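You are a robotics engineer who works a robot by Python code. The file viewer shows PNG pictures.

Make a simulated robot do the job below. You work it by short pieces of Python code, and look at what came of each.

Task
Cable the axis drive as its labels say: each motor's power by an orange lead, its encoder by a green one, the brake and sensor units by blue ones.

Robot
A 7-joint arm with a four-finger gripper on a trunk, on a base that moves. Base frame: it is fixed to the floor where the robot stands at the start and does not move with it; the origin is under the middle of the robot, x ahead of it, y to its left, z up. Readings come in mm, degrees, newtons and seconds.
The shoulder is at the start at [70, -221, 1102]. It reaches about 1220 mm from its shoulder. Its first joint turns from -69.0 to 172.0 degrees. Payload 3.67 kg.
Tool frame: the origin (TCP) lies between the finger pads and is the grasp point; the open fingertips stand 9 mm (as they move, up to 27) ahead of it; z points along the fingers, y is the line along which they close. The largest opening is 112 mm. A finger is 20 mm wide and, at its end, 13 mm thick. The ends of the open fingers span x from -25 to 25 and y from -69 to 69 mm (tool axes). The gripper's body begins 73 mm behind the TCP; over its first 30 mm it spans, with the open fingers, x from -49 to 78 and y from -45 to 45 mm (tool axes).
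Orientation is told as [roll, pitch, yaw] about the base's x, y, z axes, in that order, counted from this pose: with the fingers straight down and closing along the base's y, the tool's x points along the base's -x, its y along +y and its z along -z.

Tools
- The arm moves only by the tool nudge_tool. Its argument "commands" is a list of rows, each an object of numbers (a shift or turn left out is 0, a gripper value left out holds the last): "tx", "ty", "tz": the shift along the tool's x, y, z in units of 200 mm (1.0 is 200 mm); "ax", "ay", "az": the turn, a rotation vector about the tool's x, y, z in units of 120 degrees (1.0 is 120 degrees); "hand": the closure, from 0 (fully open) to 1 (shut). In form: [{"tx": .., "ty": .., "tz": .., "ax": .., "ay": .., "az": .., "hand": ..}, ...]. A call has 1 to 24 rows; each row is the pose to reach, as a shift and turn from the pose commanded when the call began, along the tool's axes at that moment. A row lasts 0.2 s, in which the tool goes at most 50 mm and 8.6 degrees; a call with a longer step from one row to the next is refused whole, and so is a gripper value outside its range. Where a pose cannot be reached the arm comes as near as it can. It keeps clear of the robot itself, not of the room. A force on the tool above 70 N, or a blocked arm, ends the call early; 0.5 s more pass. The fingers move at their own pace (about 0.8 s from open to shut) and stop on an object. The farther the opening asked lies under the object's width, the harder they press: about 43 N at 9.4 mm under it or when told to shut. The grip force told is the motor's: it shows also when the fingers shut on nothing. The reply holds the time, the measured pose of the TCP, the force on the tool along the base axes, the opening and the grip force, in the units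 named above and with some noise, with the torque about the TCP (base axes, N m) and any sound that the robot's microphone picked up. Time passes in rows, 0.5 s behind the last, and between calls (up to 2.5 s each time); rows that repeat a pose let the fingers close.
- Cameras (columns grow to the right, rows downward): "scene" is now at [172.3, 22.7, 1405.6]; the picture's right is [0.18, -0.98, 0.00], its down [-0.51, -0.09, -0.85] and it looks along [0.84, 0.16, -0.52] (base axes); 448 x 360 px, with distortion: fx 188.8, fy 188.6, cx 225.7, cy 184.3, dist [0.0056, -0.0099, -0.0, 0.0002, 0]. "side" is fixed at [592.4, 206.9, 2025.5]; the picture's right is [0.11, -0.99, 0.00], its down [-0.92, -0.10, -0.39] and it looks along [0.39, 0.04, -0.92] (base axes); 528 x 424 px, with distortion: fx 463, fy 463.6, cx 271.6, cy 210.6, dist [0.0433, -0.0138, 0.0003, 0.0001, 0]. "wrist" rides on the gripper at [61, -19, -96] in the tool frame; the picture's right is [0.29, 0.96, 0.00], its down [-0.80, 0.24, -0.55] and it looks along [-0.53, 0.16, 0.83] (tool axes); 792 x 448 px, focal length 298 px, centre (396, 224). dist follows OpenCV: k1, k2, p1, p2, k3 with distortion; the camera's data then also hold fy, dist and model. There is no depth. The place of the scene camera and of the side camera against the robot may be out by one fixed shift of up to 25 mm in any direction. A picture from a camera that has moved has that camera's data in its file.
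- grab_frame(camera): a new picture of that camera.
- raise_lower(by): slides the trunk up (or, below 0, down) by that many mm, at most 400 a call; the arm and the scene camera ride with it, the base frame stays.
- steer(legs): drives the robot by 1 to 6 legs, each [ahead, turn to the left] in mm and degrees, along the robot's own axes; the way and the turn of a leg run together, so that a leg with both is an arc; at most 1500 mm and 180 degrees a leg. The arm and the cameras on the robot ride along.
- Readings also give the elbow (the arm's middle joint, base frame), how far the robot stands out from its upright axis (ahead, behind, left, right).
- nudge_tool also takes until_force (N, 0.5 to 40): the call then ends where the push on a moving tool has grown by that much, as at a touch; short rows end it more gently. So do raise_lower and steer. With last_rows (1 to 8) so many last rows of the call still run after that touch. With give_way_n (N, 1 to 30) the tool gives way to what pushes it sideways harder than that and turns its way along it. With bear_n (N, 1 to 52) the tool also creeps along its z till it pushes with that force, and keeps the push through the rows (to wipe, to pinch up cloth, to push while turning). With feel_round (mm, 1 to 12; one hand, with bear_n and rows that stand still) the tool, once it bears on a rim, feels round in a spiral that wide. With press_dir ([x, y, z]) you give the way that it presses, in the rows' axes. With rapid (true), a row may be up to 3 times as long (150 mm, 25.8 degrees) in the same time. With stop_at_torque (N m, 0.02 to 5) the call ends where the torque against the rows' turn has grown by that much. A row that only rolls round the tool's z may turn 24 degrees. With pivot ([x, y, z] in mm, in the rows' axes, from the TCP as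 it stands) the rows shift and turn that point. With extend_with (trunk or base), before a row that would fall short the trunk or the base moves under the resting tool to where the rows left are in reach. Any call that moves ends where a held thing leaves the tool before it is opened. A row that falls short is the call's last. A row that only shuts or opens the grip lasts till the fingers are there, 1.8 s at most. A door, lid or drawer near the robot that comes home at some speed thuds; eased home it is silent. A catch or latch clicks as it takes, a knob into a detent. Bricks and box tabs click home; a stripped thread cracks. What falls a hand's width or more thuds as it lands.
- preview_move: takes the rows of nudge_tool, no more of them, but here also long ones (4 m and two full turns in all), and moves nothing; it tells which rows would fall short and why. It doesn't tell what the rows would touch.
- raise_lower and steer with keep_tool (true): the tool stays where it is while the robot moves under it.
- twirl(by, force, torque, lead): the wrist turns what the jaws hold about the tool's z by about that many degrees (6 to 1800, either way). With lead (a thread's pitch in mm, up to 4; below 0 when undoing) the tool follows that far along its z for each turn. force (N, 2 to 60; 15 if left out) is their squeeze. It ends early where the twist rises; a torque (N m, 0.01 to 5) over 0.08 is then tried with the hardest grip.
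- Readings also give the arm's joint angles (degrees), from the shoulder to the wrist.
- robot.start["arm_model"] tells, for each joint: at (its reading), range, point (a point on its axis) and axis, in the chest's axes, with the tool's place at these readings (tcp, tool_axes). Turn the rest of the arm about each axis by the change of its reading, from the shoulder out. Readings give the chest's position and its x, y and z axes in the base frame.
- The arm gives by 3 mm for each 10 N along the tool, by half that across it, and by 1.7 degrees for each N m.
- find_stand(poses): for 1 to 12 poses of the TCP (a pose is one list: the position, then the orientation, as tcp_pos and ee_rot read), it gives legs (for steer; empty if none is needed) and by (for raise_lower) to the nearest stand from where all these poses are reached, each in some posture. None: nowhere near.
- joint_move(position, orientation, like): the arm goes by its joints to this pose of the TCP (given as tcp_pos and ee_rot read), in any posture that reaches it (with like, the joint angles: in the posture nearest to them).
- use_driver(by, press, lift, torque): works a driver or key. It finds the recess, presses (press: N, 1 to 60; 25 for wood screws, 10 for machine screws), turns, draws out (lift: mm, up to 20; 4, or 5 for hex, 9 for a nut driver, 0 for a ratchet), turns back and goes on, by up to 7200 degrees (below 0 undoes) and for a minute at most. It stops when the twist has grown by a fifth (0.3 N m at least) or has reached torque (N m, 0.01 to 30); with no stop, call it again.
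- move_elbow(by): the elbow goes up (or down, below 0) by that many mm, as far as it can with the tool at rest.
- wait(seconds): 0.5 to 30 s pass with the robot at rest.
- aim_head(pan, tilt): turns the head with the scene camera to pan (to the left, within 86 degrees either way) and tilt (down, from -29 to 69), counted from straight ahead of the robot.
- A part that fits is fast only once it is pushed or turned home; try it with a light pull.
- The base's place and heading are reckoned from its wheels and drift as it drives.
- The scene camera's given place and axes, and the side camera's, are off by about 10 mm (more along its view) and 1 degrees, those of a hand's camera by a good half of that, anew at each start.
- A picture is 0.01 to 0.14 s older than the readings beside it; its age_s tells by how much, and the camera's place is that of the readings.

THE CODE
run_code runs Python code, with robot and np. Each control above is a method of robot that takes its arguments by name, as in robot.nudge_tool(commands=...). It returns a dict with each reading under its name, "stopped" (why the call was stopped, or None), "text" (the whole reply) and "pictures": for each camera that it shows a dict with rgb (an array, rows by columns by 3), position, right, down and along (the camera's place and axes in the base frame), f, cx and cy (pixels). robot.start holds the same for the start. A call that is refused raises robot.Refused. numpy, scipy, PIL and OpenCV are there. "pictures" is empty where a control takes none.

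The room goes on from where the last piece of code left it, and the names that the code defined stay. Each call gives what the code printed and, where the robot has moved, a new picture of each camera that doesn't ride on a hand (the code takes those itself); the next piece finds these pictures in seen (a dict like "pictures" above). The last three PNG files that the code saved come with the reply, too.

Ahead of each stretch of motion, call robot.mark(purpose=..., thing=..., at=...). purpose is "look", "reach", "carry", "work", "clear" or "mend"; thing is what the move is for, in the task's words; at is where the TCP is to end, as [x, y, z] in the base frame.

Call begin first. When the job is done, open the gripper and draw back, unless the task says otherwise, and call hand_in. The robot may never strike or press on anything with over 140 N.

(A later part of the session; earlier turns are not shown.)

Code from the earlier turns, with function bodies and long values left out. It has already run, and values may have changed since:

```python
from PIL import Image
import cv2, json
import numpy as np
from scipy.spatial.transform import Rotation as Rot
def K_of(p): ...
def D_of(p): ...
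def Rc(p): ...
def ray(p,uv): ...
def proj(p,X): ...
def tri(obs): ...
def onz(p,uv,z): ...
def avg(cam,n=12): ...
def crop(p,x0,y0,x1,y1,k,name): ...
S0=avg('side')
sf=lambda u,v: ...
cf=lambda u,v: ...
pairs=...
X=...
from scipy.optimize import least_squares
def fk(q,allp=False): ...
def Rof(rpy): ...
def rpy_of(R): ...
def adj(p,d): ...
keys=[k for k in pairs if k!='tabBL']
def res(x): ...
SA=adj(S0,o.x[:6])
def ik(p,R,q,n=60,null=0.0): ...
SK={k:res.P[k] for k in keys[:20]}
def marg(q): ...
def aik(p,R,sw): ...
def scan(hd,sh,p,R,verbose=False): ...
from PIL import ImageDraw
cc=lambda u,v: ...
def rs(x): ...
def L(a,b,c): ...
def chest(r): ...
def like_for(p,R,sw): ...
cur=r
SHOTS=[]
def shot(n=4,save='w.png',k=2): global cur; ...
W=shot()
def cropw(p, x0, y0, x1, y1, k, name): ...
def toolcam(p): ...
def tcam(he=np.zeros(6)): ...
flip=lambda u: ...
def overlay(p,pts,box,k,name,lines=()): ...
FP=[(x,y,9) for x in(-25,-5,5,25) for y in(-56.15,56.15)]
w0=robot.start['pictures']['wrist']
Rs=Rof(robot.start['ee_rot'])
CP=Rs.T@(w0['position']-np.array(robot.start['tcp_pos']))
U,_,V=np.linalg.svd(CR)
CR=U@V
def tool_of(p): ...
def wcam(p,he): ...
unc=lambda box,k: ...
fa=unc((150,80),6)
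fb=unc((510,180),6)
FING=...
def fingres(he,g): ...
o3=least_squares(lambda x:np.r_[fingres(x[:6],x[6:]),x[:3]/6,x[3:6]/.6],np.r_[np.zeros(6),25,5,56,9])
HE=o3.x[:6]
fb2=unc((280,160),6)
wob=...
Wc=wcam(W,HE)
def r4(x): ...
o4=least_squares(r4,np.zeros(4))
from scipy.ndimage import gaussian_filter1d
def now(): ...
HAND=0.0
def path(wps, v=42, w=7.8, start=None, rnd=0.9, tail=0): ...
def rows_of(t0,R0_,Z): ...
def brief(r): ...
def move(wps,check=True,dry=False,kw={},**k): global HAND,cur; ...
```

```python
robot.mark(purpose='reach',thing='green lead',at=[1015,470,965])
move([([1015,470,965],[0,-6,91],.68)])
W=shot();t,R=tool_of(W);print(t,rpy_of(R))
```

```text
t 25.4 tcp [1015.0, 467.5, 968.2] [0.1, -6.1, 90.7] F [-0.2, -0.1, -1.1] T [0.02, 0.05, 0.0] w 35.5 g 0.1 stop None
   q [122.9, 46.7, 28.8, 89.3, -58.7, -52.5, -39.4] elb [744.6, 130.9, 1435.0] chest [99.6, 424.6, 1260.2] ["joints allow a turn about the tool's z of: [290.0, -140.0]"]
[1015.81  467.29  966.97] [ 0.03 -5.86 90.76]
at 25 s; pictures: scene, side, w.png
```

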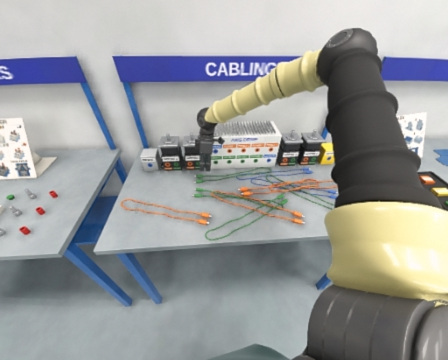

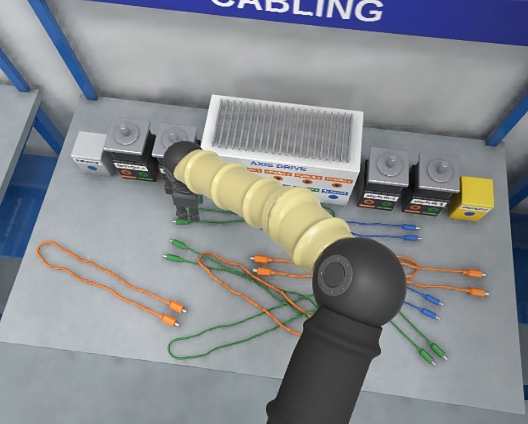

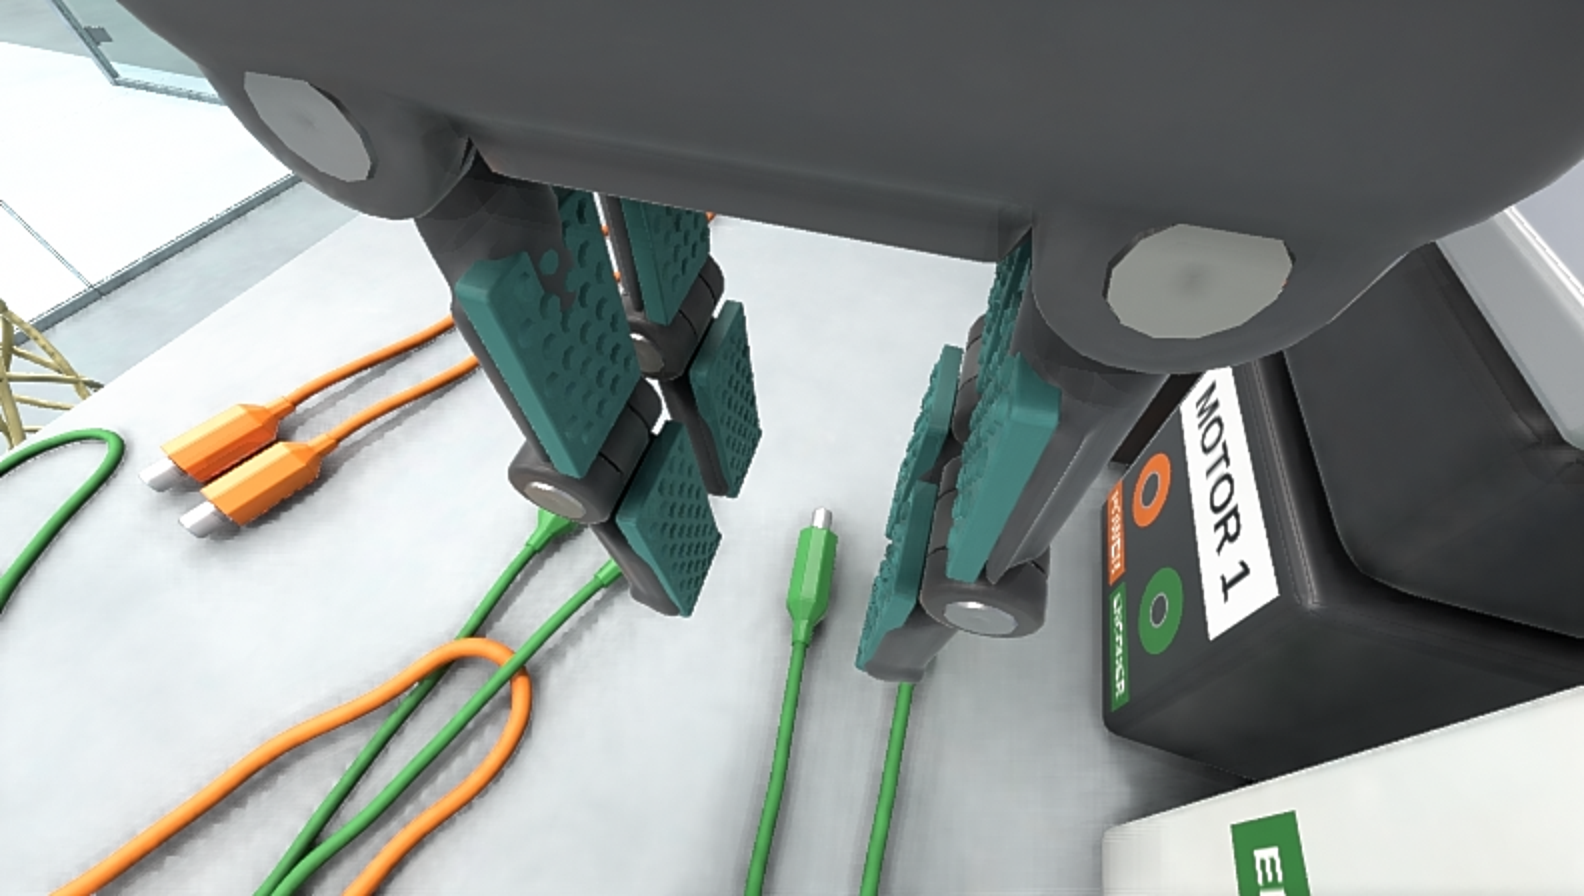

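```python
cropw(W,250,190,490,350,6,'a.png');cropw(W,540,170,680,380,6,'b.png');cropw(SHOTS[0],335,175,495,275,9,'c.png')
```

```text
at 25 s; pictures: a.png, b.png, c.png
```

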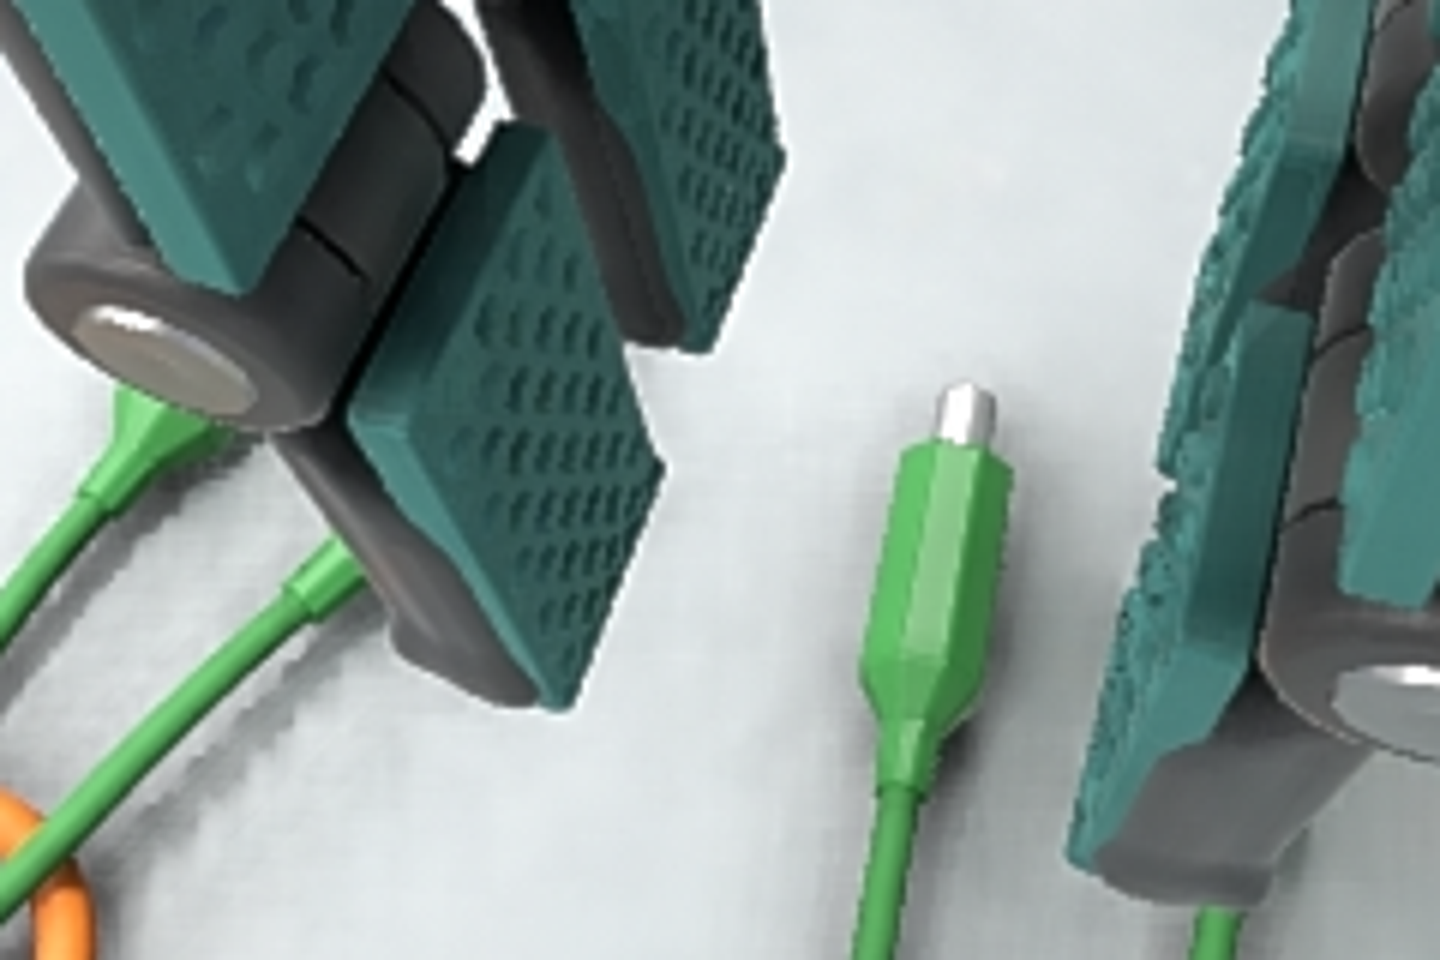

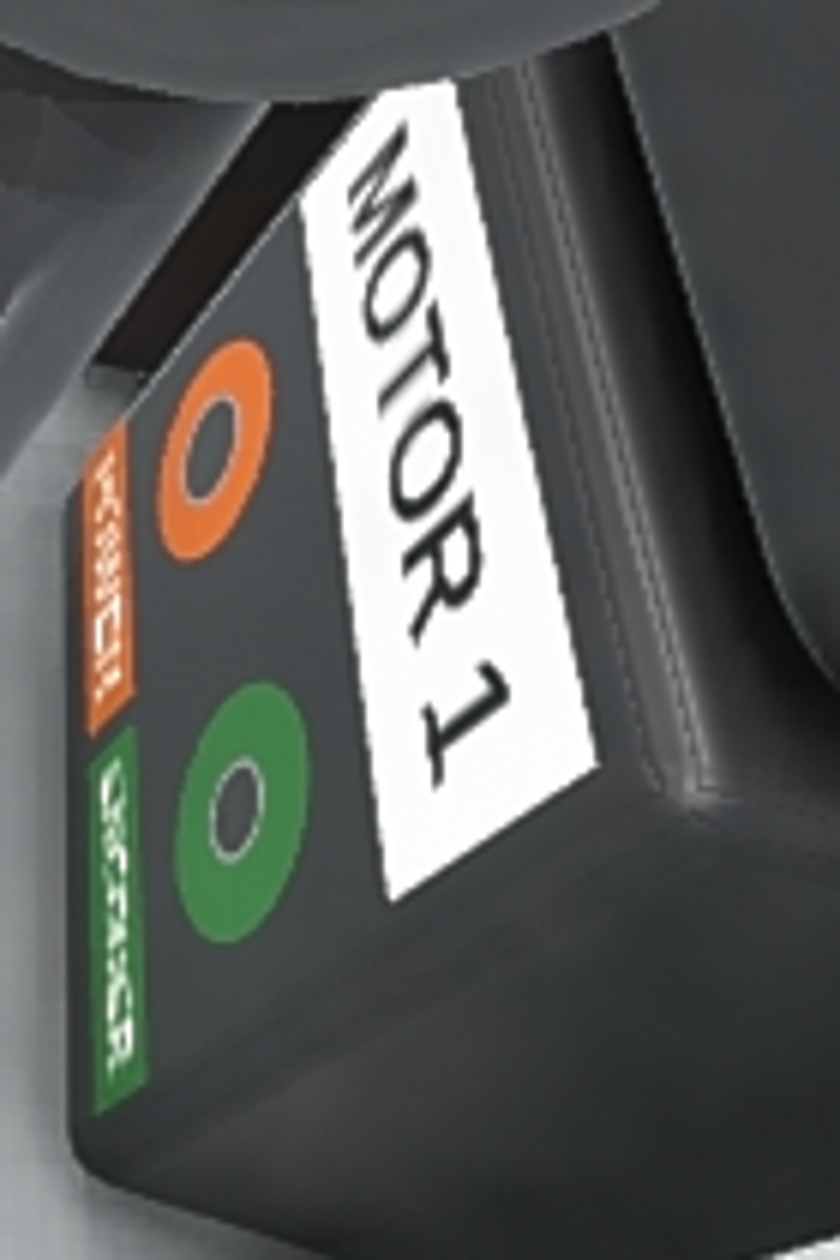

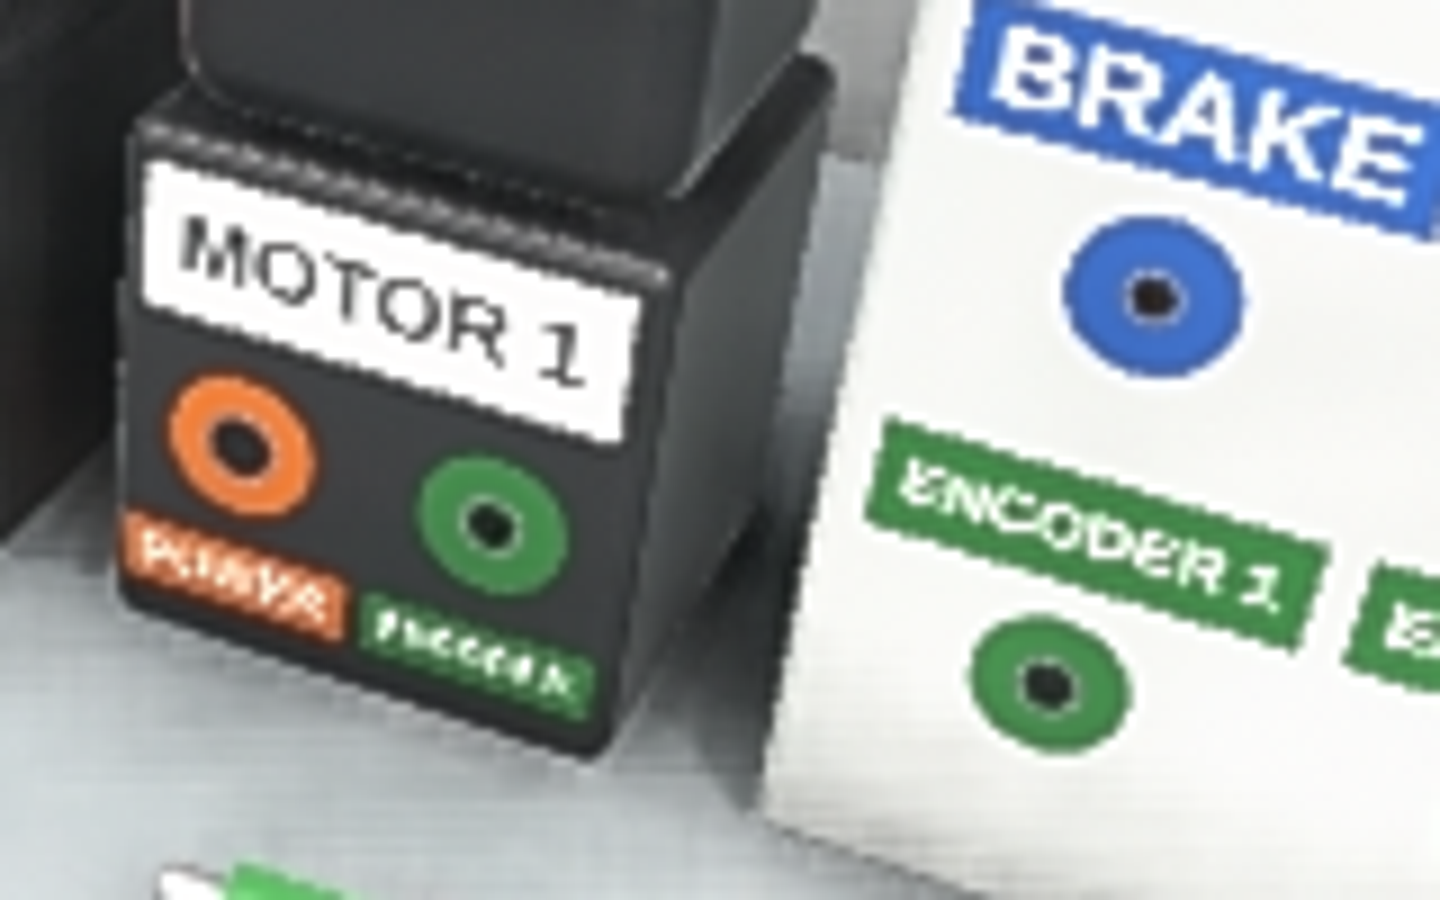

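```python
ga=unc((250,190),6);gb=unc((540,170),6);gc=unc((335,175),9);ha=unc((270,255),8)
OBS=[(0,k,u,.4) for k,u in wob.items()]
OBS+=[(0,'L_LL',gc(141,302),.5),(0,'L_LR',gc(622,445),.5),(0,'L_UR',gc(641,295),.5),(0,'G1b_r',ha(864,402),.6),(0,'G1b_t',ha(530,313),.8),(0,'G2a_r',ha(640,789),.6),(0,'G2b_r',ha(468,1012),.6)]
OBS+=[(1,'mB_p',gb(213,446),.4),(1,'mB_e',gb(237,809),.4),(1,'L_LL',gb(299,197),.5),(1,'L_LR',gb(391,903),.5),(1,'L_UR',gb(599,766),.5),(1,'G1b_r',ga(902,785),.7),(1,'G1b_t',ga(968,398),1.),(1,'G2a_r',ga(309,600),.7),(1,'G2b_r',ga(98,503),.7)]
SOBS=[(k,sf(*pairs[k][0]),.45) for k in keys[:20]]+[('G1b_t',sf(518,665),.7)]
FING2=[((-1,1,1),ga(786,157)),((-1,0,1),ga(711,350)),((1,0,1),ga(666,467)),((1,1,1),ga(573,709)),((1,1,-1),ga(1068,860))]
X0={k:SK[k]+[9,31,-37] for k in keys[:20]}
ROWS=[['mA_p','mA_e','mB_p','mB_e','mC_p','mC_e','mD_p','mD_e'],['d0%d'%i for i in range(5)],['d1%d'%i for i in range(5)]]
def pj(pos,R,f,X):
    c=(X-pos)@R;return np.c_[396+f*c[:,0]/c[:,2],224+f*c[:,1]/c[:,2]]
BA={'he':HE,'side':np.zeros(6),'g':o3.x[6:],'z2':np.array([26.,17.75]),'X':X0}
def bundle(verbose=True,sp=.5,sr=.08):
    global HE,X,SA,PLANE
    names=sorted(set(o[1] for o in OBS)|set(keys[:20]));ix={k:i for i,k in enumerate(names)}
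    sh=sorted(set(o[0] for o in OBS));TP={s:tool_of(SHOTS[s]) for s in sh}
    Xi=np.array([BA['X'][k] if k in BA['X'] else tri([(wcam(SHOTS[o[0]],HE),o[2]) for o in OBS if o[1]==k])[0] for k in names])
    per={s:(np.array([ix[o[1]] for o in OBS if o[0]==s]),np.array([o[2] for o in OBS if o[0]==s]),np.array([o[3] for o in OBS if o[0]==s])) for s in sh}
    si=np.array([ix[o[0]] for o in SOBS]);su=np.array([o[1] for o in SOBS]);ss=np.array([o[2] for o in SOBS]);skx=[ix[k] for k in keys[:20]]
    n=len(names)*3
    def f(x,parts=False):
        he=x[:6];P=x[22:22+n].reshape(-1,3);D=x[22+n:].reshape(-1,6);c=tcam(he);cr=Rc(c);r=[];pr={}
        for j,s in enumerate(sh):
            t,R=TP[s];R=Rot.from_rotvec(np.radians(D[j,3:])).as_matrix()@R;i,u,sg=per[s]
            e=pj(t+D[j,:3]+R@c['position'],R@cr,c['f'],P[i])-u;pr[s]=e;r.append((e/sg[:,None]).ravel())
        e=proj(adj(S0,x[6:12]),P[si])-su;pr['side']=e;r.append((e/ss[:,None]).ravel())
        g=x[12:16];r.append(fingres(he,g))
        Q=np.array([(sx*(g[0] if o_ else g[1]),sy*x[17],x[16]) for (sx,o_,sy),u in FING2]);r.append(((proj(c,Q)-np.array([u for _,u in FING2]))/.6).ravel());r.append([(x[17]-17.75)/.5,(x[16]-26)/2])
        for gq in ROWS:
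            z=P[[ix[k] for k in gq],2];r.append((z-z.mean())/.15)
        r.append((P[skx,0]-x[18]-x[19]*(P[skx,1]-260))/.4)
        for a in(0,1):r.append((P[[ix['d%d%d'%(a,i)] for i in range(5)],1]-x[20]+x[21]*np.arange(5))/.15)
        r.append([(P[ix[m+'_p'],1]-P[ix[m+'_e'],1]-P[ix['mB_p'],1]+P[ix['mB_e'],1])/.15 for m in('mA','mC','mD')]+[(P[ix['brakeU'],2]-P[ix['sens'],2])/.5])
        r+=[he[:3]/6,he[3:]/.6,x[6:9]/25,x[9:12]/1.2,(D[:,:3]/sp).ravel(),(D[:,3:]/sr).ravel()]
        return pr if parts else np.concatenate(r)
    x0=np.r_[BA['he'],BA['side'],BA['g'],BA['z2'],1110,.02,411,73,Xi.ravel(),np.zeros(6*len(sh))]
    o=least_squares(f,x0,loss='soft_l1',f_scale=2.);x=o.x
    BA.update(he=x[:6],side=x[6:12],g=x[12:16],z2=x[16:18],X=dict(zip(names,x[22:22+n].reshape(-1,3))),D=dict(zip(sh,x[22+n:].reshape(-1,6))));HE=x[:6];X=BA['X'];SA=adj(S0,x[6:12]);PLANE=x[18:20]
    sd=np.sqrt(np.diag(np.linalg.inv(o.jac.T@o.jac)))
    print('cost',round(o.cost,1),'n',len(o.fun)-len(x),'he',x[:6],'sd',sd[:6],'\nside',x[6:12],'g',x[12:18],'plane',x[18],'yaw',-np.degrees(x[19]).round(2),'pitch',x[21])
    if verbose:
        for k in names:print(k,X[k],sd[22+3*ix[k]:25+3*ix[k]])
        for s,e in f(x,True).items():print(s,np.sqrt((e**2).mean()).round(2),np.abs(e).max().round(2),BA['D'].get(s,''))
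bundle()
```

```text
cost 13.2 n 87 he [-5.17  3.9  -2.52 -0.4   0.68  0.2 ] sd [0.68 0.45 1.02 0.16 0.21 0.1 ] 
side [  3.76  12.47 -21.96  -0.24   0.27   0.98] g [24.72  5.28 56.12  9.   26.42 17.91] plane 1116.1803269723666 yaw -0.48 pitch 73.89405653442408
G1b_r [1015.38  478.21  853.96] [0.72 0.84 1.87]
G1b_t [1008.62  532.73  853.56] [0.93 1.29 2.13]
G2a_r [939.82 477.36 856.89] [0.8  0.69 1.41]
G2b_r [906.47 482.51 854.46] [0.87 0.68 1.34]
L_LL [1119.12  572.82  913.44] [1.29 1.76 1.91]
L_LR [1117.97  487.    914.39] [1.51 1.29 2.22]
L_UR [1117.75  486.8   941.23] [1.58 1.35 1.93]
brakeU [1120.47  765.42  891.67] [1.62 2.78 2.16]
d00 [1117.48  412.35  964.32] [1.42 0.86 1.7 ]
d01 [1116.81  338.41  964.33] [1.59 0.86 1.7 ]
d02 [1116.19  264.55  964.32] [1.82 1.13 1.71]
d03 [1115.61  190.66  964.33] [2.07 1.53 1.71]
d04 [1114.96  116.76  964.32] [2.35 1.99 1.71]
d10 [1117.45  412.35  893.99] [1.43 0.87 2.08]
d11 [1116.84  338.46  893.99] [1.6  0.87 2.08]
d12 [1116.34  264.61  893.99] [1.79 1.13 2.09]
d13 [1115.65  190.66  894.  ] [2.08 1.53 2.09]
d14 [1115.04  116.77  894.  ] [2.35 1.99 2.09]
mA_e [1119.16  626.54  891.34] [1.32 1.8  1.98]
mA_p [1119.42  672.97  891.32] [1.39 2.11 1.98]
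mB_e [1118.17  506.45  891.33] [1.21 1.14 1.98]
mB_p [1118.77  552.88  891.37] [1.2  1.45 1.98]
mC_e [1113.84  -23.46  891.34] [2.89 3.21 1.98]
mC_p [1114.19   22.96  891.34] [2.71 2.97 1.98]
mD_e [1112.82 -142.65  891.34] [3.39 4.2  1.98]
mD_p [1113.17  -96.22  891.34] [3.19 3.96 1.98]
sens [1112.04 -233.61  891.65] [3.76 5.21 2.21]
0 0.19 0.4 [ 0.03  0.12  0.2  -0.   -0.03  0.02]
1 0.14 0.35 [-0.03 -0.13 -0.19 -0.01  0.02 -0.02]
side 0.19 0.67
at 25 s; pictures: none, as the robot has not moved
```

```python
def wc(i):
    p=wcam(SHOTS[i],HE);return p
W1=wc(1);W0=wc(0)
for nm,u,z in[('topfrontL',ga(940,441),861.5),('topfrontR',ga(980,448),861.5),('toprearL',ga(901,660),861.5),('toprearR',ga(945,667),861.5),('sideL',ga(860,662),857),('sideR',ga(985,683),857),('sideLf',ga(903,452),857),('sideRf',ga(1015,472),857),('pinL',ga(938,420),854),('pinR',ga(996,428),854),('cabL',ga(862,880),853),('cabR',ga(906,885),853),('taper',ga(907,718),857.5)]:print(nm,onz(W1,u,z))
DIM={'G':dict(d=15.,lb=28.,lp=10.,dp=7.5,lt=8.,lr=9.,dr=7.)}
def plug_lines(F,a,dm,roll=0):
    # F: centre of the body's front face, a: unit axis towards the pin
    s=np.cross([0,0,1.],a);s/=np.linalg.norm(s);u=np.cross(a,s);th=np.radians(22.5+45*np.arange(8)+roll)
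    ring=lambda l,d:F+a*l+(np.outer(np.cos(th),s)+np.outer(np.sin(th),u))*d/2/np.cos(np.pi/8)
    A=[ring(0,dm['d']),ring(-dm['lb'],dm['d']),ring(-dm['lb']-dm['lt'],dm['dr']),ring(-dm['lb']-dm['lt']-dm['lr'],dm['dr']*.9)];B=[ring(0,dm['dp']*.95),ring(dm['lp'],dm['dp']*.95)];L=[]
    for G in(A,B):
        for j,r_ in enumerate(G):
            for i in range(8):
                L.append((r_[i],r_[(i+1)%8]))
                if j and (G is A):L.append((G[j-1][i],r_[i]))
    return L
def drawplug(p,cam,F,a,dm,name,k=9,hw=55,roll=0):
    L=[(proj(cam,x),proj(cam,y)) for x,y in plug_lines(F,a,dm,roll)];c=flip(proj(cam,F-a*18)).round().astype(int)
    x0=int(np.clip(c[0]-hw,0,792-2*hw));y0=int(np.clip(c[1]-hw,0,448-2*hw))
    overlay(p,[],(x0,y0,x0+2*hw,y0+2*hw),k,name,L)
a=X['G1b_t']-X['G1b_r'];a/=np.linalg.norm(a);F=X['G1b_t']-a*10
drawplug(SHOTS[1],W1,F,a,DIM['G'],'a.png');drawplug(SHOTS[0],W0,F,a,DIM['G'],'b.png',k=14,hw=35)
for u in[gc(590,762),gc(125,605),gc(765,818)]:
    o_,d_=ray(W0,u);print('base of units',o_+d_*(1118.5-o_[0])/d_[0])
```

```text
topfrontL [1007.8   520.33  861.5 ]
topfrontR [1012.97  520.91  861.5 ]
toprearL [1011.62  490.12  861.5 ]
toprearR [1016.8   490.86  861.5 ]
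sideL [1006.54  490.38  857.  ]
sideR [1021.58  492.39  857.  ]
sideLf [1003.11  519.94  857.  ]
sideRf [1017.81  521.53  857.  ]
pinL [1005.75  527.89  854.  ]
pinR [1013.5   529.08  854.  ]
cabL [1014.17  467.1   853.  ]
cabR [1019.1   468.07  853.  ]
taper [1013.98  485.16  857.5 ]
base of units [1118.5   483.69  848.7 ]
base of units [1118.5   573.36  849.74]
base of units [1118.5   452.02  848.98]
at 25 s; pictures: a.png, b.png
```

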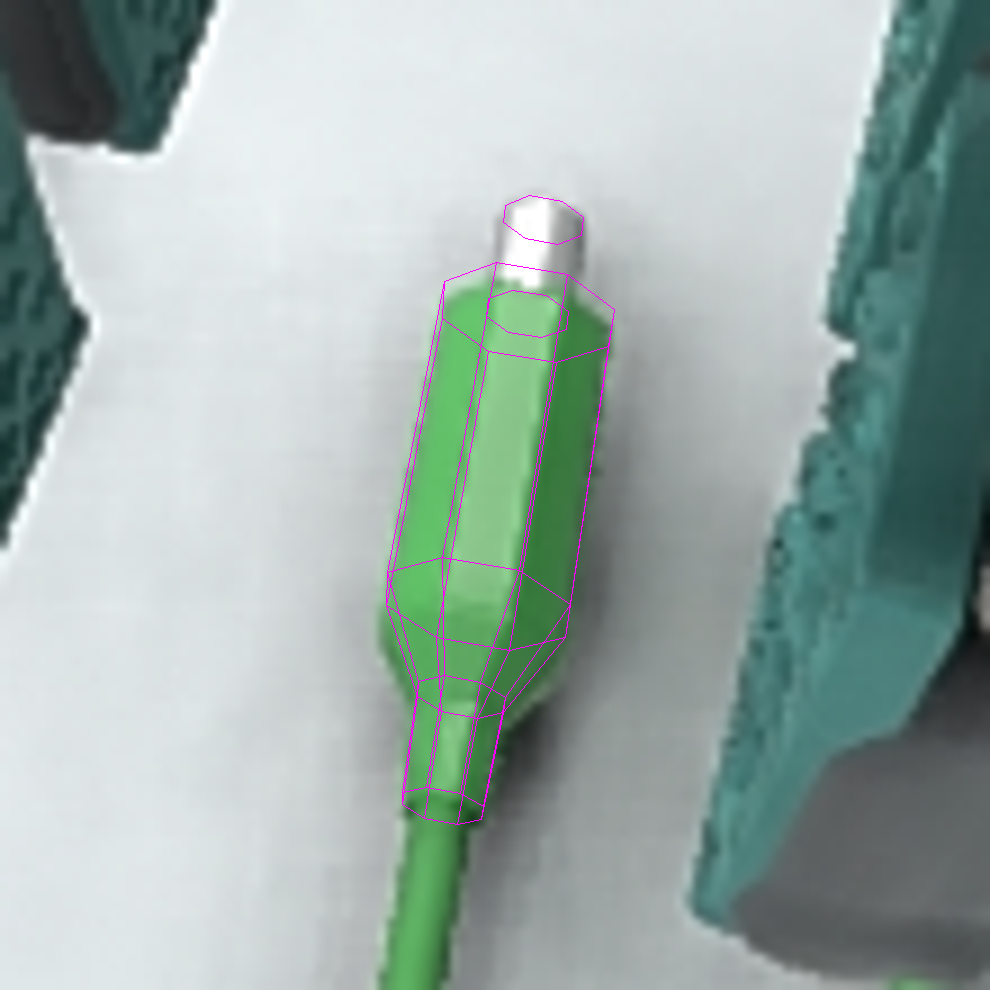

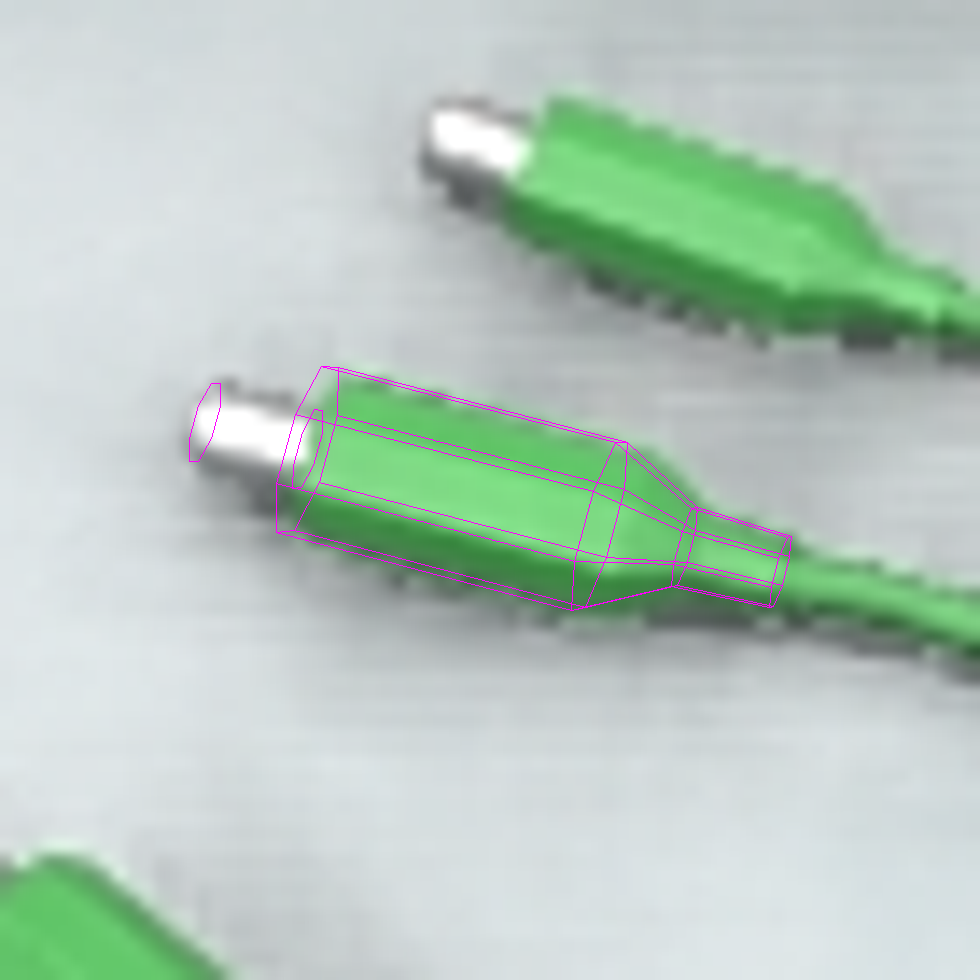

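```python
DIM['G']=dict(d=15.,lb=30.,lp=12.,dp=7.5,lt=6.,lr=8.,dr=7.)
S1=avg('side',10);C2=avg('scene',12)
t,R=tool_of(SHOTS[1])
def hand_overlay(p,cam,box,k,name):
    crop(p,*box,k,name);im=Image.open(name);d=ImageDraw.Draw(im)
    def L(a,b,c):
        u=(proj(cam,[t+R@np.array(a),t+R@np.array(b)])+.5-box[:2])*k;d.line(list(u.ravel()),fill=c)
    for z,c in((-73,'red'),(-103,'yellow'),(-133,'cyan')):
        Q=[(-49,-45,z),(78,-45,z),(78,45,z),(-49,45,z)]
        for i in range(4):L(Q[i],Q[(i+1)%4],c)
    L((0,0,26),(0,0,-221),'lime');L((-25,24,26),(25,24,26),'white');L((-25,24,26),(-25,24,-20),'white')
    im.save(name)
hand_overlay(S1,SA,(140,125,230,235),9,'a.png')
hand_overlay(C2,adj(C2,np.array([5,23,-21,0,0,0.])),(180,100,240,185),12,'b.png')
```

```text
at 25 s; pictures: a.png, b.png
```

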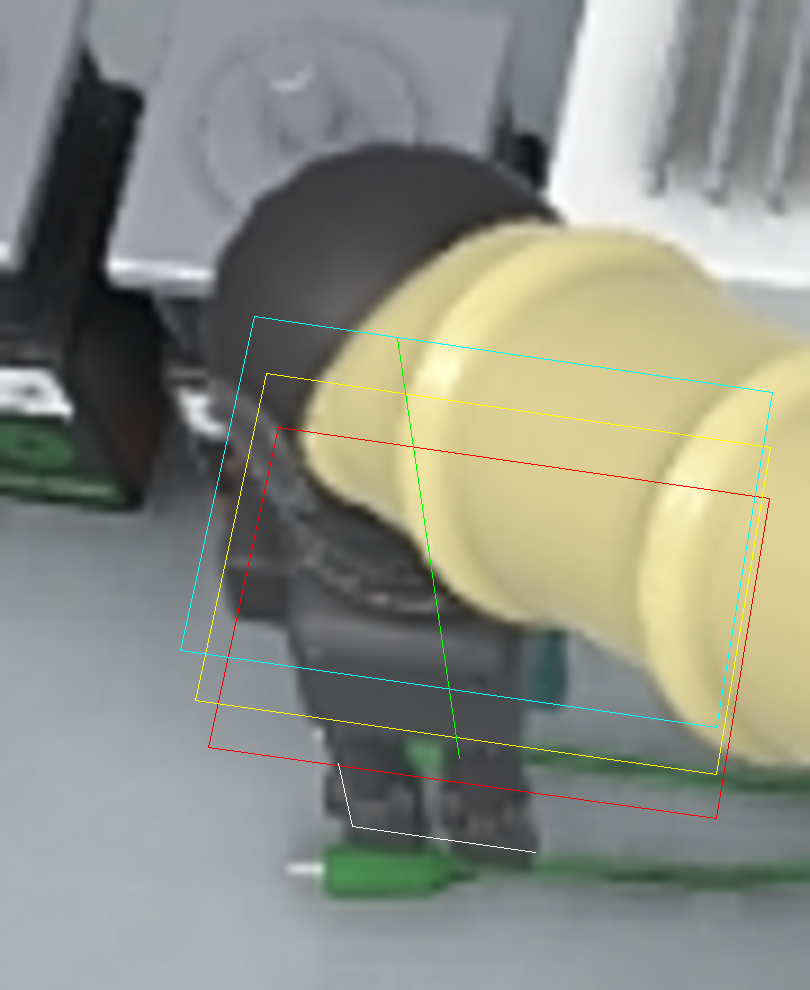

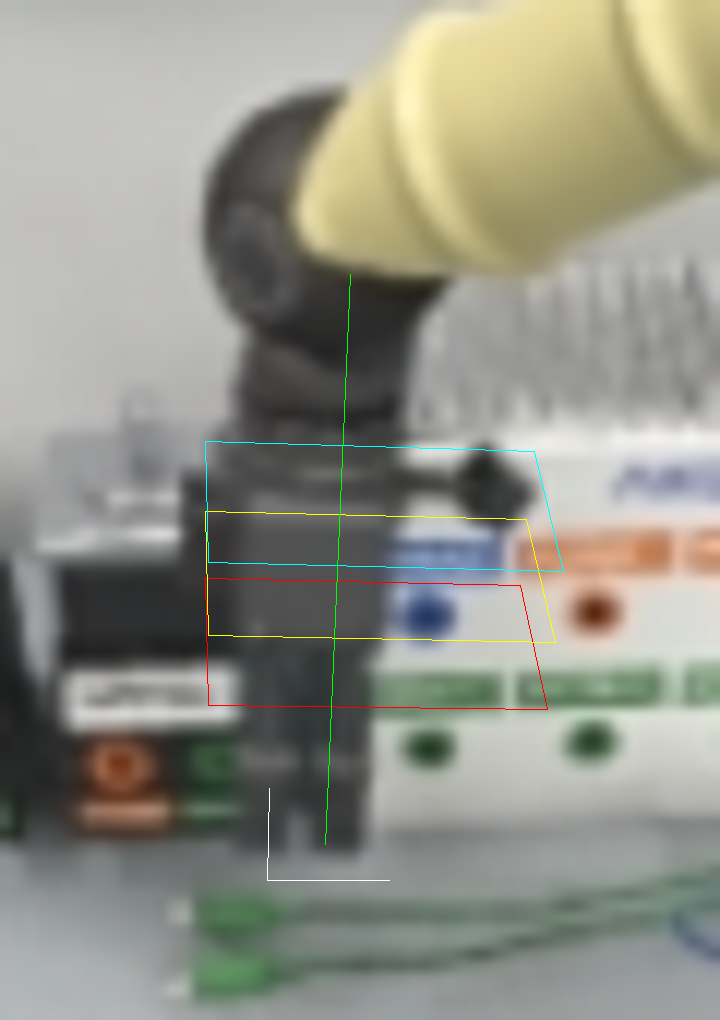

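```python
from scipy.optimize import minimize
ZT=847.5;TIP=26.6
DIM['B']=dict(d=13.,lb=30.,lp=12.,dp=6.,lt=6.,lr=8.,dr=6.);DIM['O']=dict(d=21.,lb=32.,lp=12.,dp=11.,lt=6.,lr=8.,dr=8.5)
def colmap(rgb,c):
    I=rgb.astype(float);R_,G_,B_=I[...,0],I[...,1],I[...,2];s=I.max(-1)+15
    v={'G':(G_-np.maximum(R_,B_))/s/.42,'O':(R_-B_)/s/.68,'B':(B_-np.maximum(R_,G_))/s/.38}[c]
    return np.clip((v-.2)/.6,0,1)
def occl(rgb):
    I=rgb.astype(float);R_,G_,B_=I[...,0],I[...,1],I[...,2];m=I.max(-1)
    teal=(G_-R_>18)&(B_-R_>14)&(abs(G_-B_)<.2*G_)
    dark=(m<105)&(m-I.min(-1)<22)
    return teal,dark
def hulls(F,a,dm,roll=0):
    s=np.cross([0,0,1.],a);s/=np.linalg.norm(s);u=np.cross(a,s);th=np.radians(22.5+45*np.arange(8)+roll)
    ring=lambda l,d:F+a*l+(np.outer(np.cos(th),s)+np.outer(np.sin(th),u))*d/2/np.cos(np.pi/8)
    A=[ring(0,dm['d']),ring(-dm['lb'],dm['d']),ring(-dm['lb']-dm['lt'],dm['dr']),ring(-dm['lb']-dm['lt']-dm['lr'],dm['dr']*.9)]
    return [np.vstack(A[:3]),np.vstack(A[2:])]
def axis(psi,el=0): 
    psi,el=np.radians([psi,el]);return np.array([np.cos(psi)*np.cos(el),np.sin(psi)*np.cos(el),np.sin(el)])
def sdf(cam,F,a,dm,G,roll=0):
    out=None
    for H in hulls(F,a,dm,roll):
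        u=proj(cam,H);h=u[cv2.convexHull(u.astype(np.float32),returnPoints=False)[:,0]];e=np.roll(h,-1,0)-h;l=np.linalg.norm(e,axis=1);ok=l>1e-6
        n=np.c_[e[ok,1],-e[ok,0]]/l[ok,None];off=(n*h[ok]).sum(1)
        if (n@h.mean(0)-off).mean()>0:n,off=-n,-off
        dd=(G@n.T-off).max(1);out=dd if out is None else np.minimum(out,dd)
    return out
def fit_generic(cams,c,model,x0,prior=None,passes=((10,4),(5,1.5),(3,.6)),nodark=False):
    x=np.array(x0,float);pre=[]
    for cam in cams:
        M=colmap(cam['rgb'],c);teal,dark=occl(cam['rgb']);bad=teal if nodark else teal|dark
        bad=cv2.morphologyEx(bad.astype(np.uint8),cv2.MORPH_OPEN,np.ones((3,3),np.uint8))
        bad=cv2.dilate(bad,np.ones((3,3),np.uint8))>0;pre.append((M,bad))
    for band,soft in passes:
        dat=[]
        for cam,(M,bad) in zip(cams,pre):
            F,a,dm,roll=model(x);u=proj(cam,np.vstack(hulls(F,a,dm)));lo=np.maximum(u.min(0)-band-1,0).astype(int);hi=np.minimum(u.max(0)+band+2,M.shape[::-1]).astype(int)
            G=np.mgrid[lo[0]:hi[0],lo[1]:hi[1]].reshape(2,-1).T;dd=sdf(cam,F,a,dm,G,roll)
            e=proj(cam,F-a*(dm['lb']+dm['lt']+dm['lr']-4));dv=proj(cam,F)-e;dv/=np.linalg.norm(dv)
            k=(abs(dd)<band)&~bad[G[:,1],G[:,0]]&((G-e)@dv>0);G=G[k];dat.append((cam,G,M[G[:,1],G[:,0]]))
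        def f(x):
            F,a,dm,roll=model(x);r=[1/(1+np.exp(np.clip(sdf(cam,F,a,dm,G,roll)*2/soft,-30,30)))-m for cam,G,m in dat]
            return np.concatenate(r+([prior(x)] if prior else []))
        o=least_squares(f,x,diff_step=None,x_scale=1.,max_nfev=25,loss='soft_l1',f_scale=.4);x=o.x
    return x,np.sqrt((o.fun**2).mean()),len(o.fun)
def fit_table(cams,c,F,psi,**k):
    dm=DIM[c];z=ZT+dm['d']/2
    x,e,n=fit_generic(cams,c,lambda x:(np.array([x[0],x[1],z]),axis(x[2]),dm,0),[F[0],F[1],psi],**k)
    return np.array([x[0],x[1],z]),x[2],e,n
def grasp_pose(F,psi,th=5.5,p=15.,c=.5):
    R=Rof([0,-th,psi]);t=F-axis(psi)*p-R@np.array([-25,0,TIP]);t[2]=ZT+c-(R@np.array([25,0,TIP]))[2];return t,[0,-th,psi]
clo=lambda w:(112.3-w)/113.
for cams in([W0],[W1],[W0,W1]):print(fit_table(cams,'G',[1010,521],97))
x,e,n=fit_generic([W0,W1],'G',lambda x:(x[:3],axis(x[3]),dict(DIM['G'],d=x[4],lb=x[5]),x[6]),[1010,521,855,97,15,30,0],prior=lambda x:[x[6]/30]);print(x,e,n)
A=onz(W0,ha(662,152),855);B=onz(W0,ha(958,247),855);psi=np.degrees(np.arctan2(*(A-B)[1::-1]));Fa,psia,e,n=fit_table([W0],'G',A-axis(psi)*12,psi);print(A,psi,Fa,psia,e,n,grasp_pose(Fa,psia))
```

```text
(array([1008.88,  520.43,  855.  ]), np.float64(96.78391495971789), np.float64(0.08776734040549235), 470)
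(array([1010.27,  520.24,  855.  ]), np.float64(97.27201531922717), np.float64(0.10681622044567093), 659)
(array([1010.14,  520.36,  855.  ]), np.float64(97.10573345999276), np.float64(0.17784868636030263), 1134)
[1010.14  521.24  853.46   96.82   14.4    29.84   -3.67] 0.06288334762227973 1124
[1049.91  531.03  855.  ] 92.25570193716398 [1051.45  519.58  855.  ] 89.96403554954814 0.0768325360761524 427 (array([1051.42,  477.14,  876.87]), [0, -5.5, np.float64(89.96403554954814)])
at 25 s; pictures: none, as the robot has not moved
```

```python
ZT=846.7;DIM['G']['d']=14.5
Fa,psia,e,n=fit_table([W0],'G',Fa,psia)
g,o_=grasp_pose(Fa,psia+1);print(Fa,psia,g)
robot.mark(purpose='reach',thing='green lead, first plug',at=[float(v) for v in g])
move([(g+[-3,0,55],o_,clo(32)),(g+[0,0,26],o_,clo(31))],v=30)
W=shot();t,R=tool_of(W);print(t,rpy_of(R));Wk=wc(-1)
F2,ps2,e,n=fit_table([Wk],'G',Fa,psia);print(F2,ps2,e,n)
drawplug(W,Wk,F2,axis(ps2),DIM['G'],'a.png',k=7,hw=70)
```

```text
[1052.47  520.    853.95] 90.03861564659283 [1053.24  477.57  876.07]
t 26.7 tcp [1054.1, 481.9, 902.3] [0.0, -5.5, 91.3] F [-0.4, -0.4, 0.2] T [0.05, -0.01, 0.01] w 32.5 g 0.0 stop None
   q [112.9, 43.5, 32.1, 80.1, -56.9, -50.6, -43.9] elb [774.9, 171.3, 1384.8] chest [100.8, 422.4, 1263.5] ["joints allow a turn about the tool's z of: [290.0, -130.0]"]
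[1052.33  480.93  900.39] [ 0.16 -5.28 91.4 ]
[1051.08  520.57  853.95] 90.42092574427201 0.07150769899631766 746
at 27 s; pictures: scene, side, w.png, a.png
```

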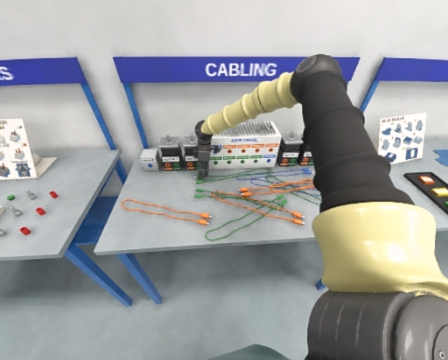

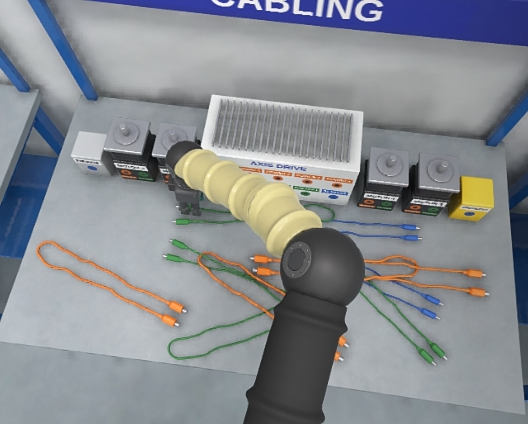

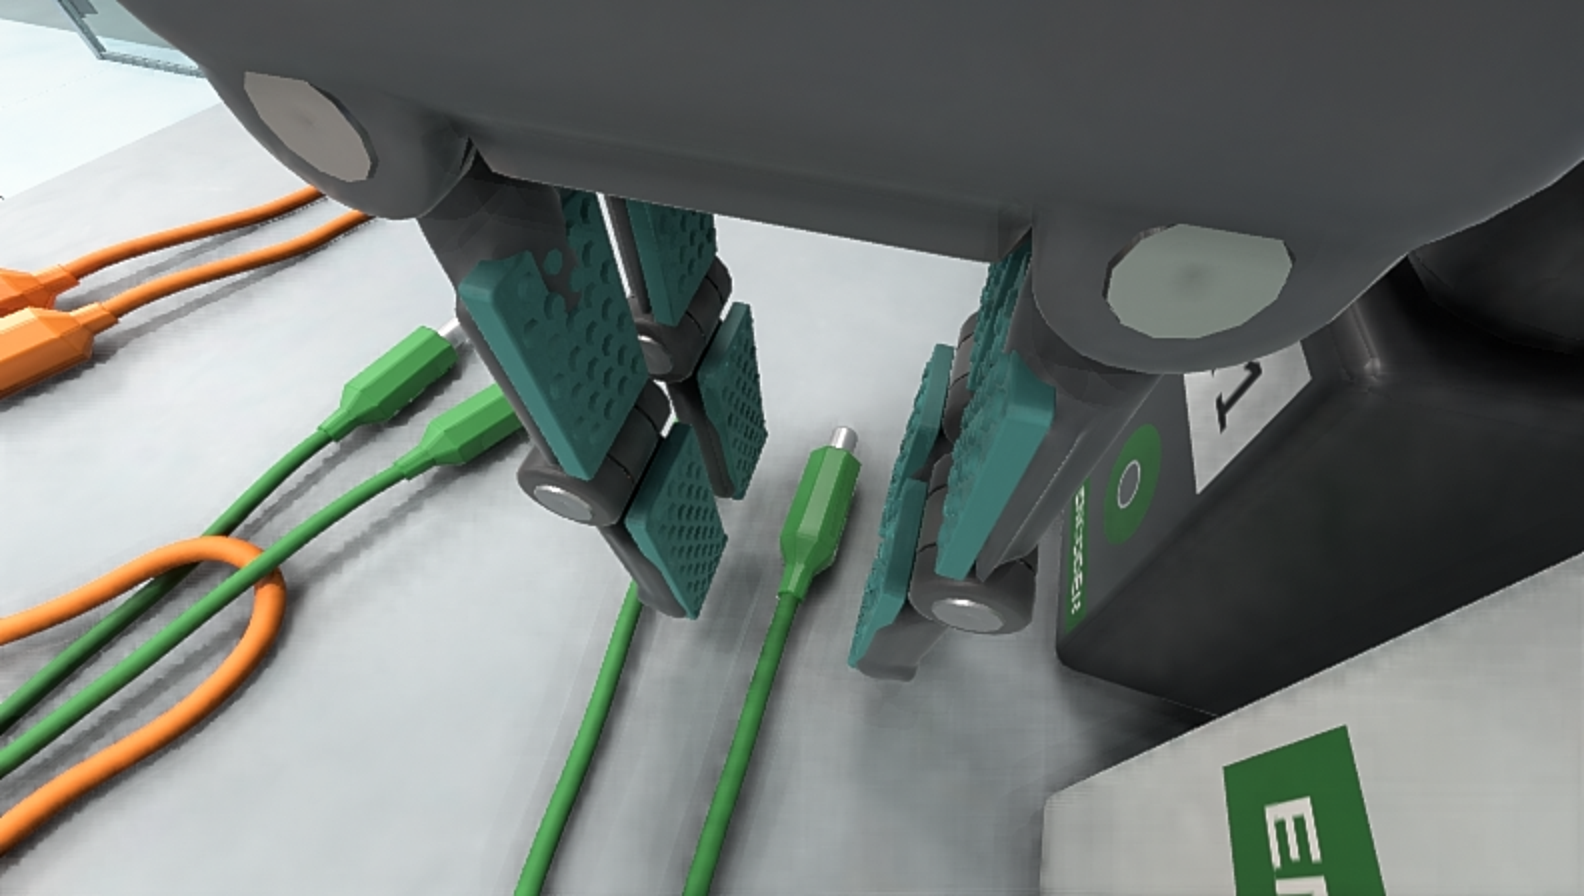

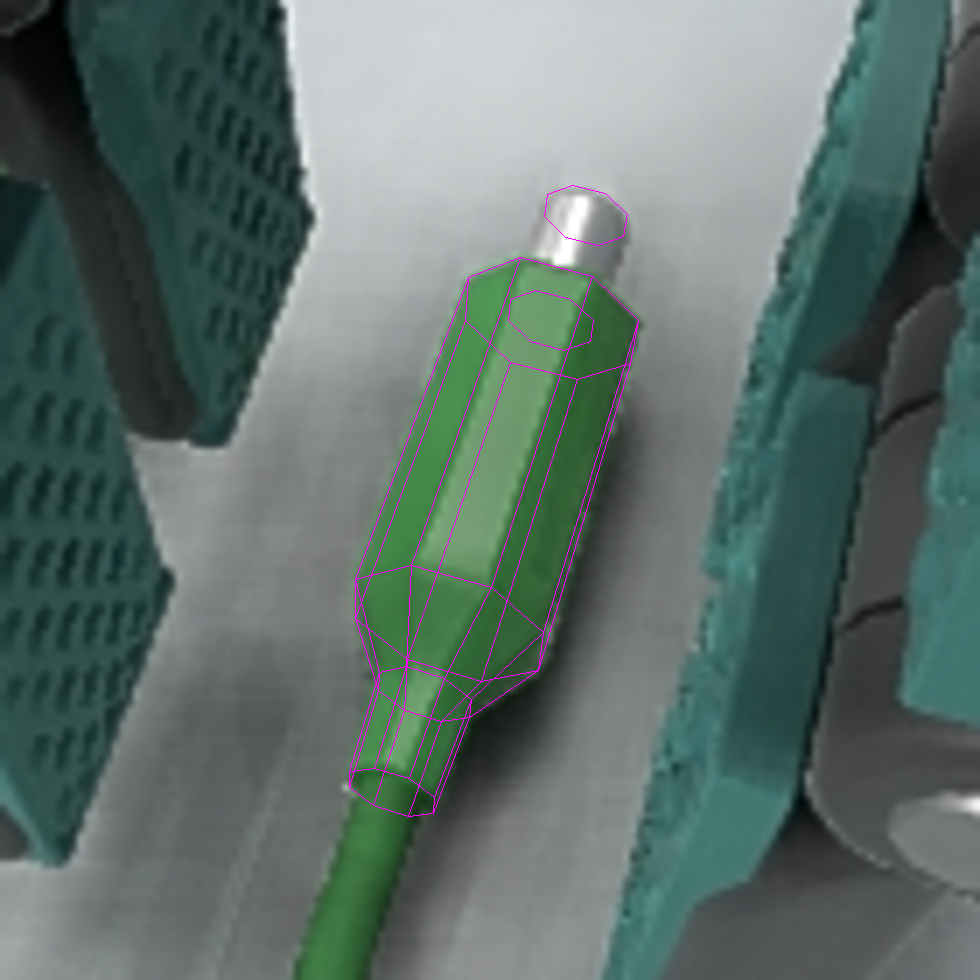

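```python
for i in range(8):
    p=robot.grab_frame(camera='wrist')['pictures']['wrist'];t,R=tool_of(p);print(t,rpy_of(R),p['age_s'],fit_table([wcam(p,HE)],'G',F2,ps2,passes=((3,.6),))[:2])
```

```text
[1052.33  480.93  900.39] [ 0.16 -5.28 91.4 ] 0.026 (array([1051.08,  520.57,  853.95]), np.float64(90.40985138432744))
[1052.33  480.93  900.39] [ 0.16 -5.28 91.4 ] 0.026 (array([1051.08,  520.58,  853.95]), np.float64(90.42153454106405))
[1052.33  480.93  900.39] [ 0.16 -5.28 91.4 ] 0.026 (array([1051.07,  520.57,  853.95]), np.float64(90.44633927700762))
[1052.33  480.93  900.39] [ 0.16 -5.28 91.4 ] 0.026 (array([1051.08,  520.57,  853.95]), np.float64(90.41589140408122))
[1052.33  480.93  900.39] [ 0.16 -5.28 91.4 ] 0.026 (array([1051.07,  520.57,  853.95]), np.float64(90.43337367760185))
[1052.33  480.93  900.39] [ 0.16 -5.28 91.4 ] 0.026 (array([1051.07,  520.58,  853.95]), np.float64(90.42776008131189))
[1052.33  480.93  900.39] [ 0.16 -5.28 91.4 ] 0.026 (array([1051.07,  520.58,  853.95]), np.float64(90.44801708453502))
[1052.33  480.93  900.39] [ 0.16 -5.28 91.4 ] 0.026 (array([1051.05,  520.58,  853.95]), np.float64(90.47218230050399))
at 27 s; pictures: none, as the robot has not moved
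```

```python
g,o_=grasp_pose(F2,ps2,c=0);t,R=tool_of(W);print(g,o_)
Z=[np.r_[g+[0,0,dz],o_,clo(30)] for dz in(19,13,8,5,3.5,2.2,1,0,-1,-2,-3,-4)]
cur=robot.nudge_tool(commands=rows_of(t,R,Z),until_force=4);HAND=clo(30);brief(cur)
W=shot();t,R=tool_of(W);print(t,rpy_of(R),'rear tip z',(t+R@[25,0,TIP])[2]);Wk=wc(-1)
F3,ps3,e,n=fit_table([Wk],'G',F2,ps2);print(F3,ps3,e,n,R.T@(F3-t))
drawplug(W,Wk,F3,axis(ps3),DIM['G'],'a.png',k=7,hw=70)
```

```text
[1051.39  478.14  875.57] [0, -5.5, np.float64(90.42092574427201)]
t 29.2 tcp [1053.5, 478.6, 880.0] [-0.2, -5.8, 90.0] F [-0.5, -1.1, 2.5] T [-0.04, 0.07, 0.04] w 29.9 g 0.1 stop stopped in row 9: the force on the tool changed by as much as was asked; the commanded pose now lies on the row's line, as far along as the tool got
   q [111.5, 43.3, 31.4, 79.8, -56.8, -48.3, -43.1] elb [773.0, 175.8, 1378.7] chest [100.4, 422.6, 1263.3] ["joints allow a turn about the tool's z of: [290.0, -130.0]", "stopped in row 9: the force on the tool changed by as much as was asked; the commanded pose now lies on the row's line, as far along as the tool got"]
[1052.04  476.39  878.55] [-0.22 -5.59 90.09] rear tip z 849.6396564220611
[1051.56  520.26  853.95] 90.37365763431166 0.05483638883417685 689 [-41.26   0.52  28.75]
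at 29 s; pictures: scene, side, w.png, a.png
```

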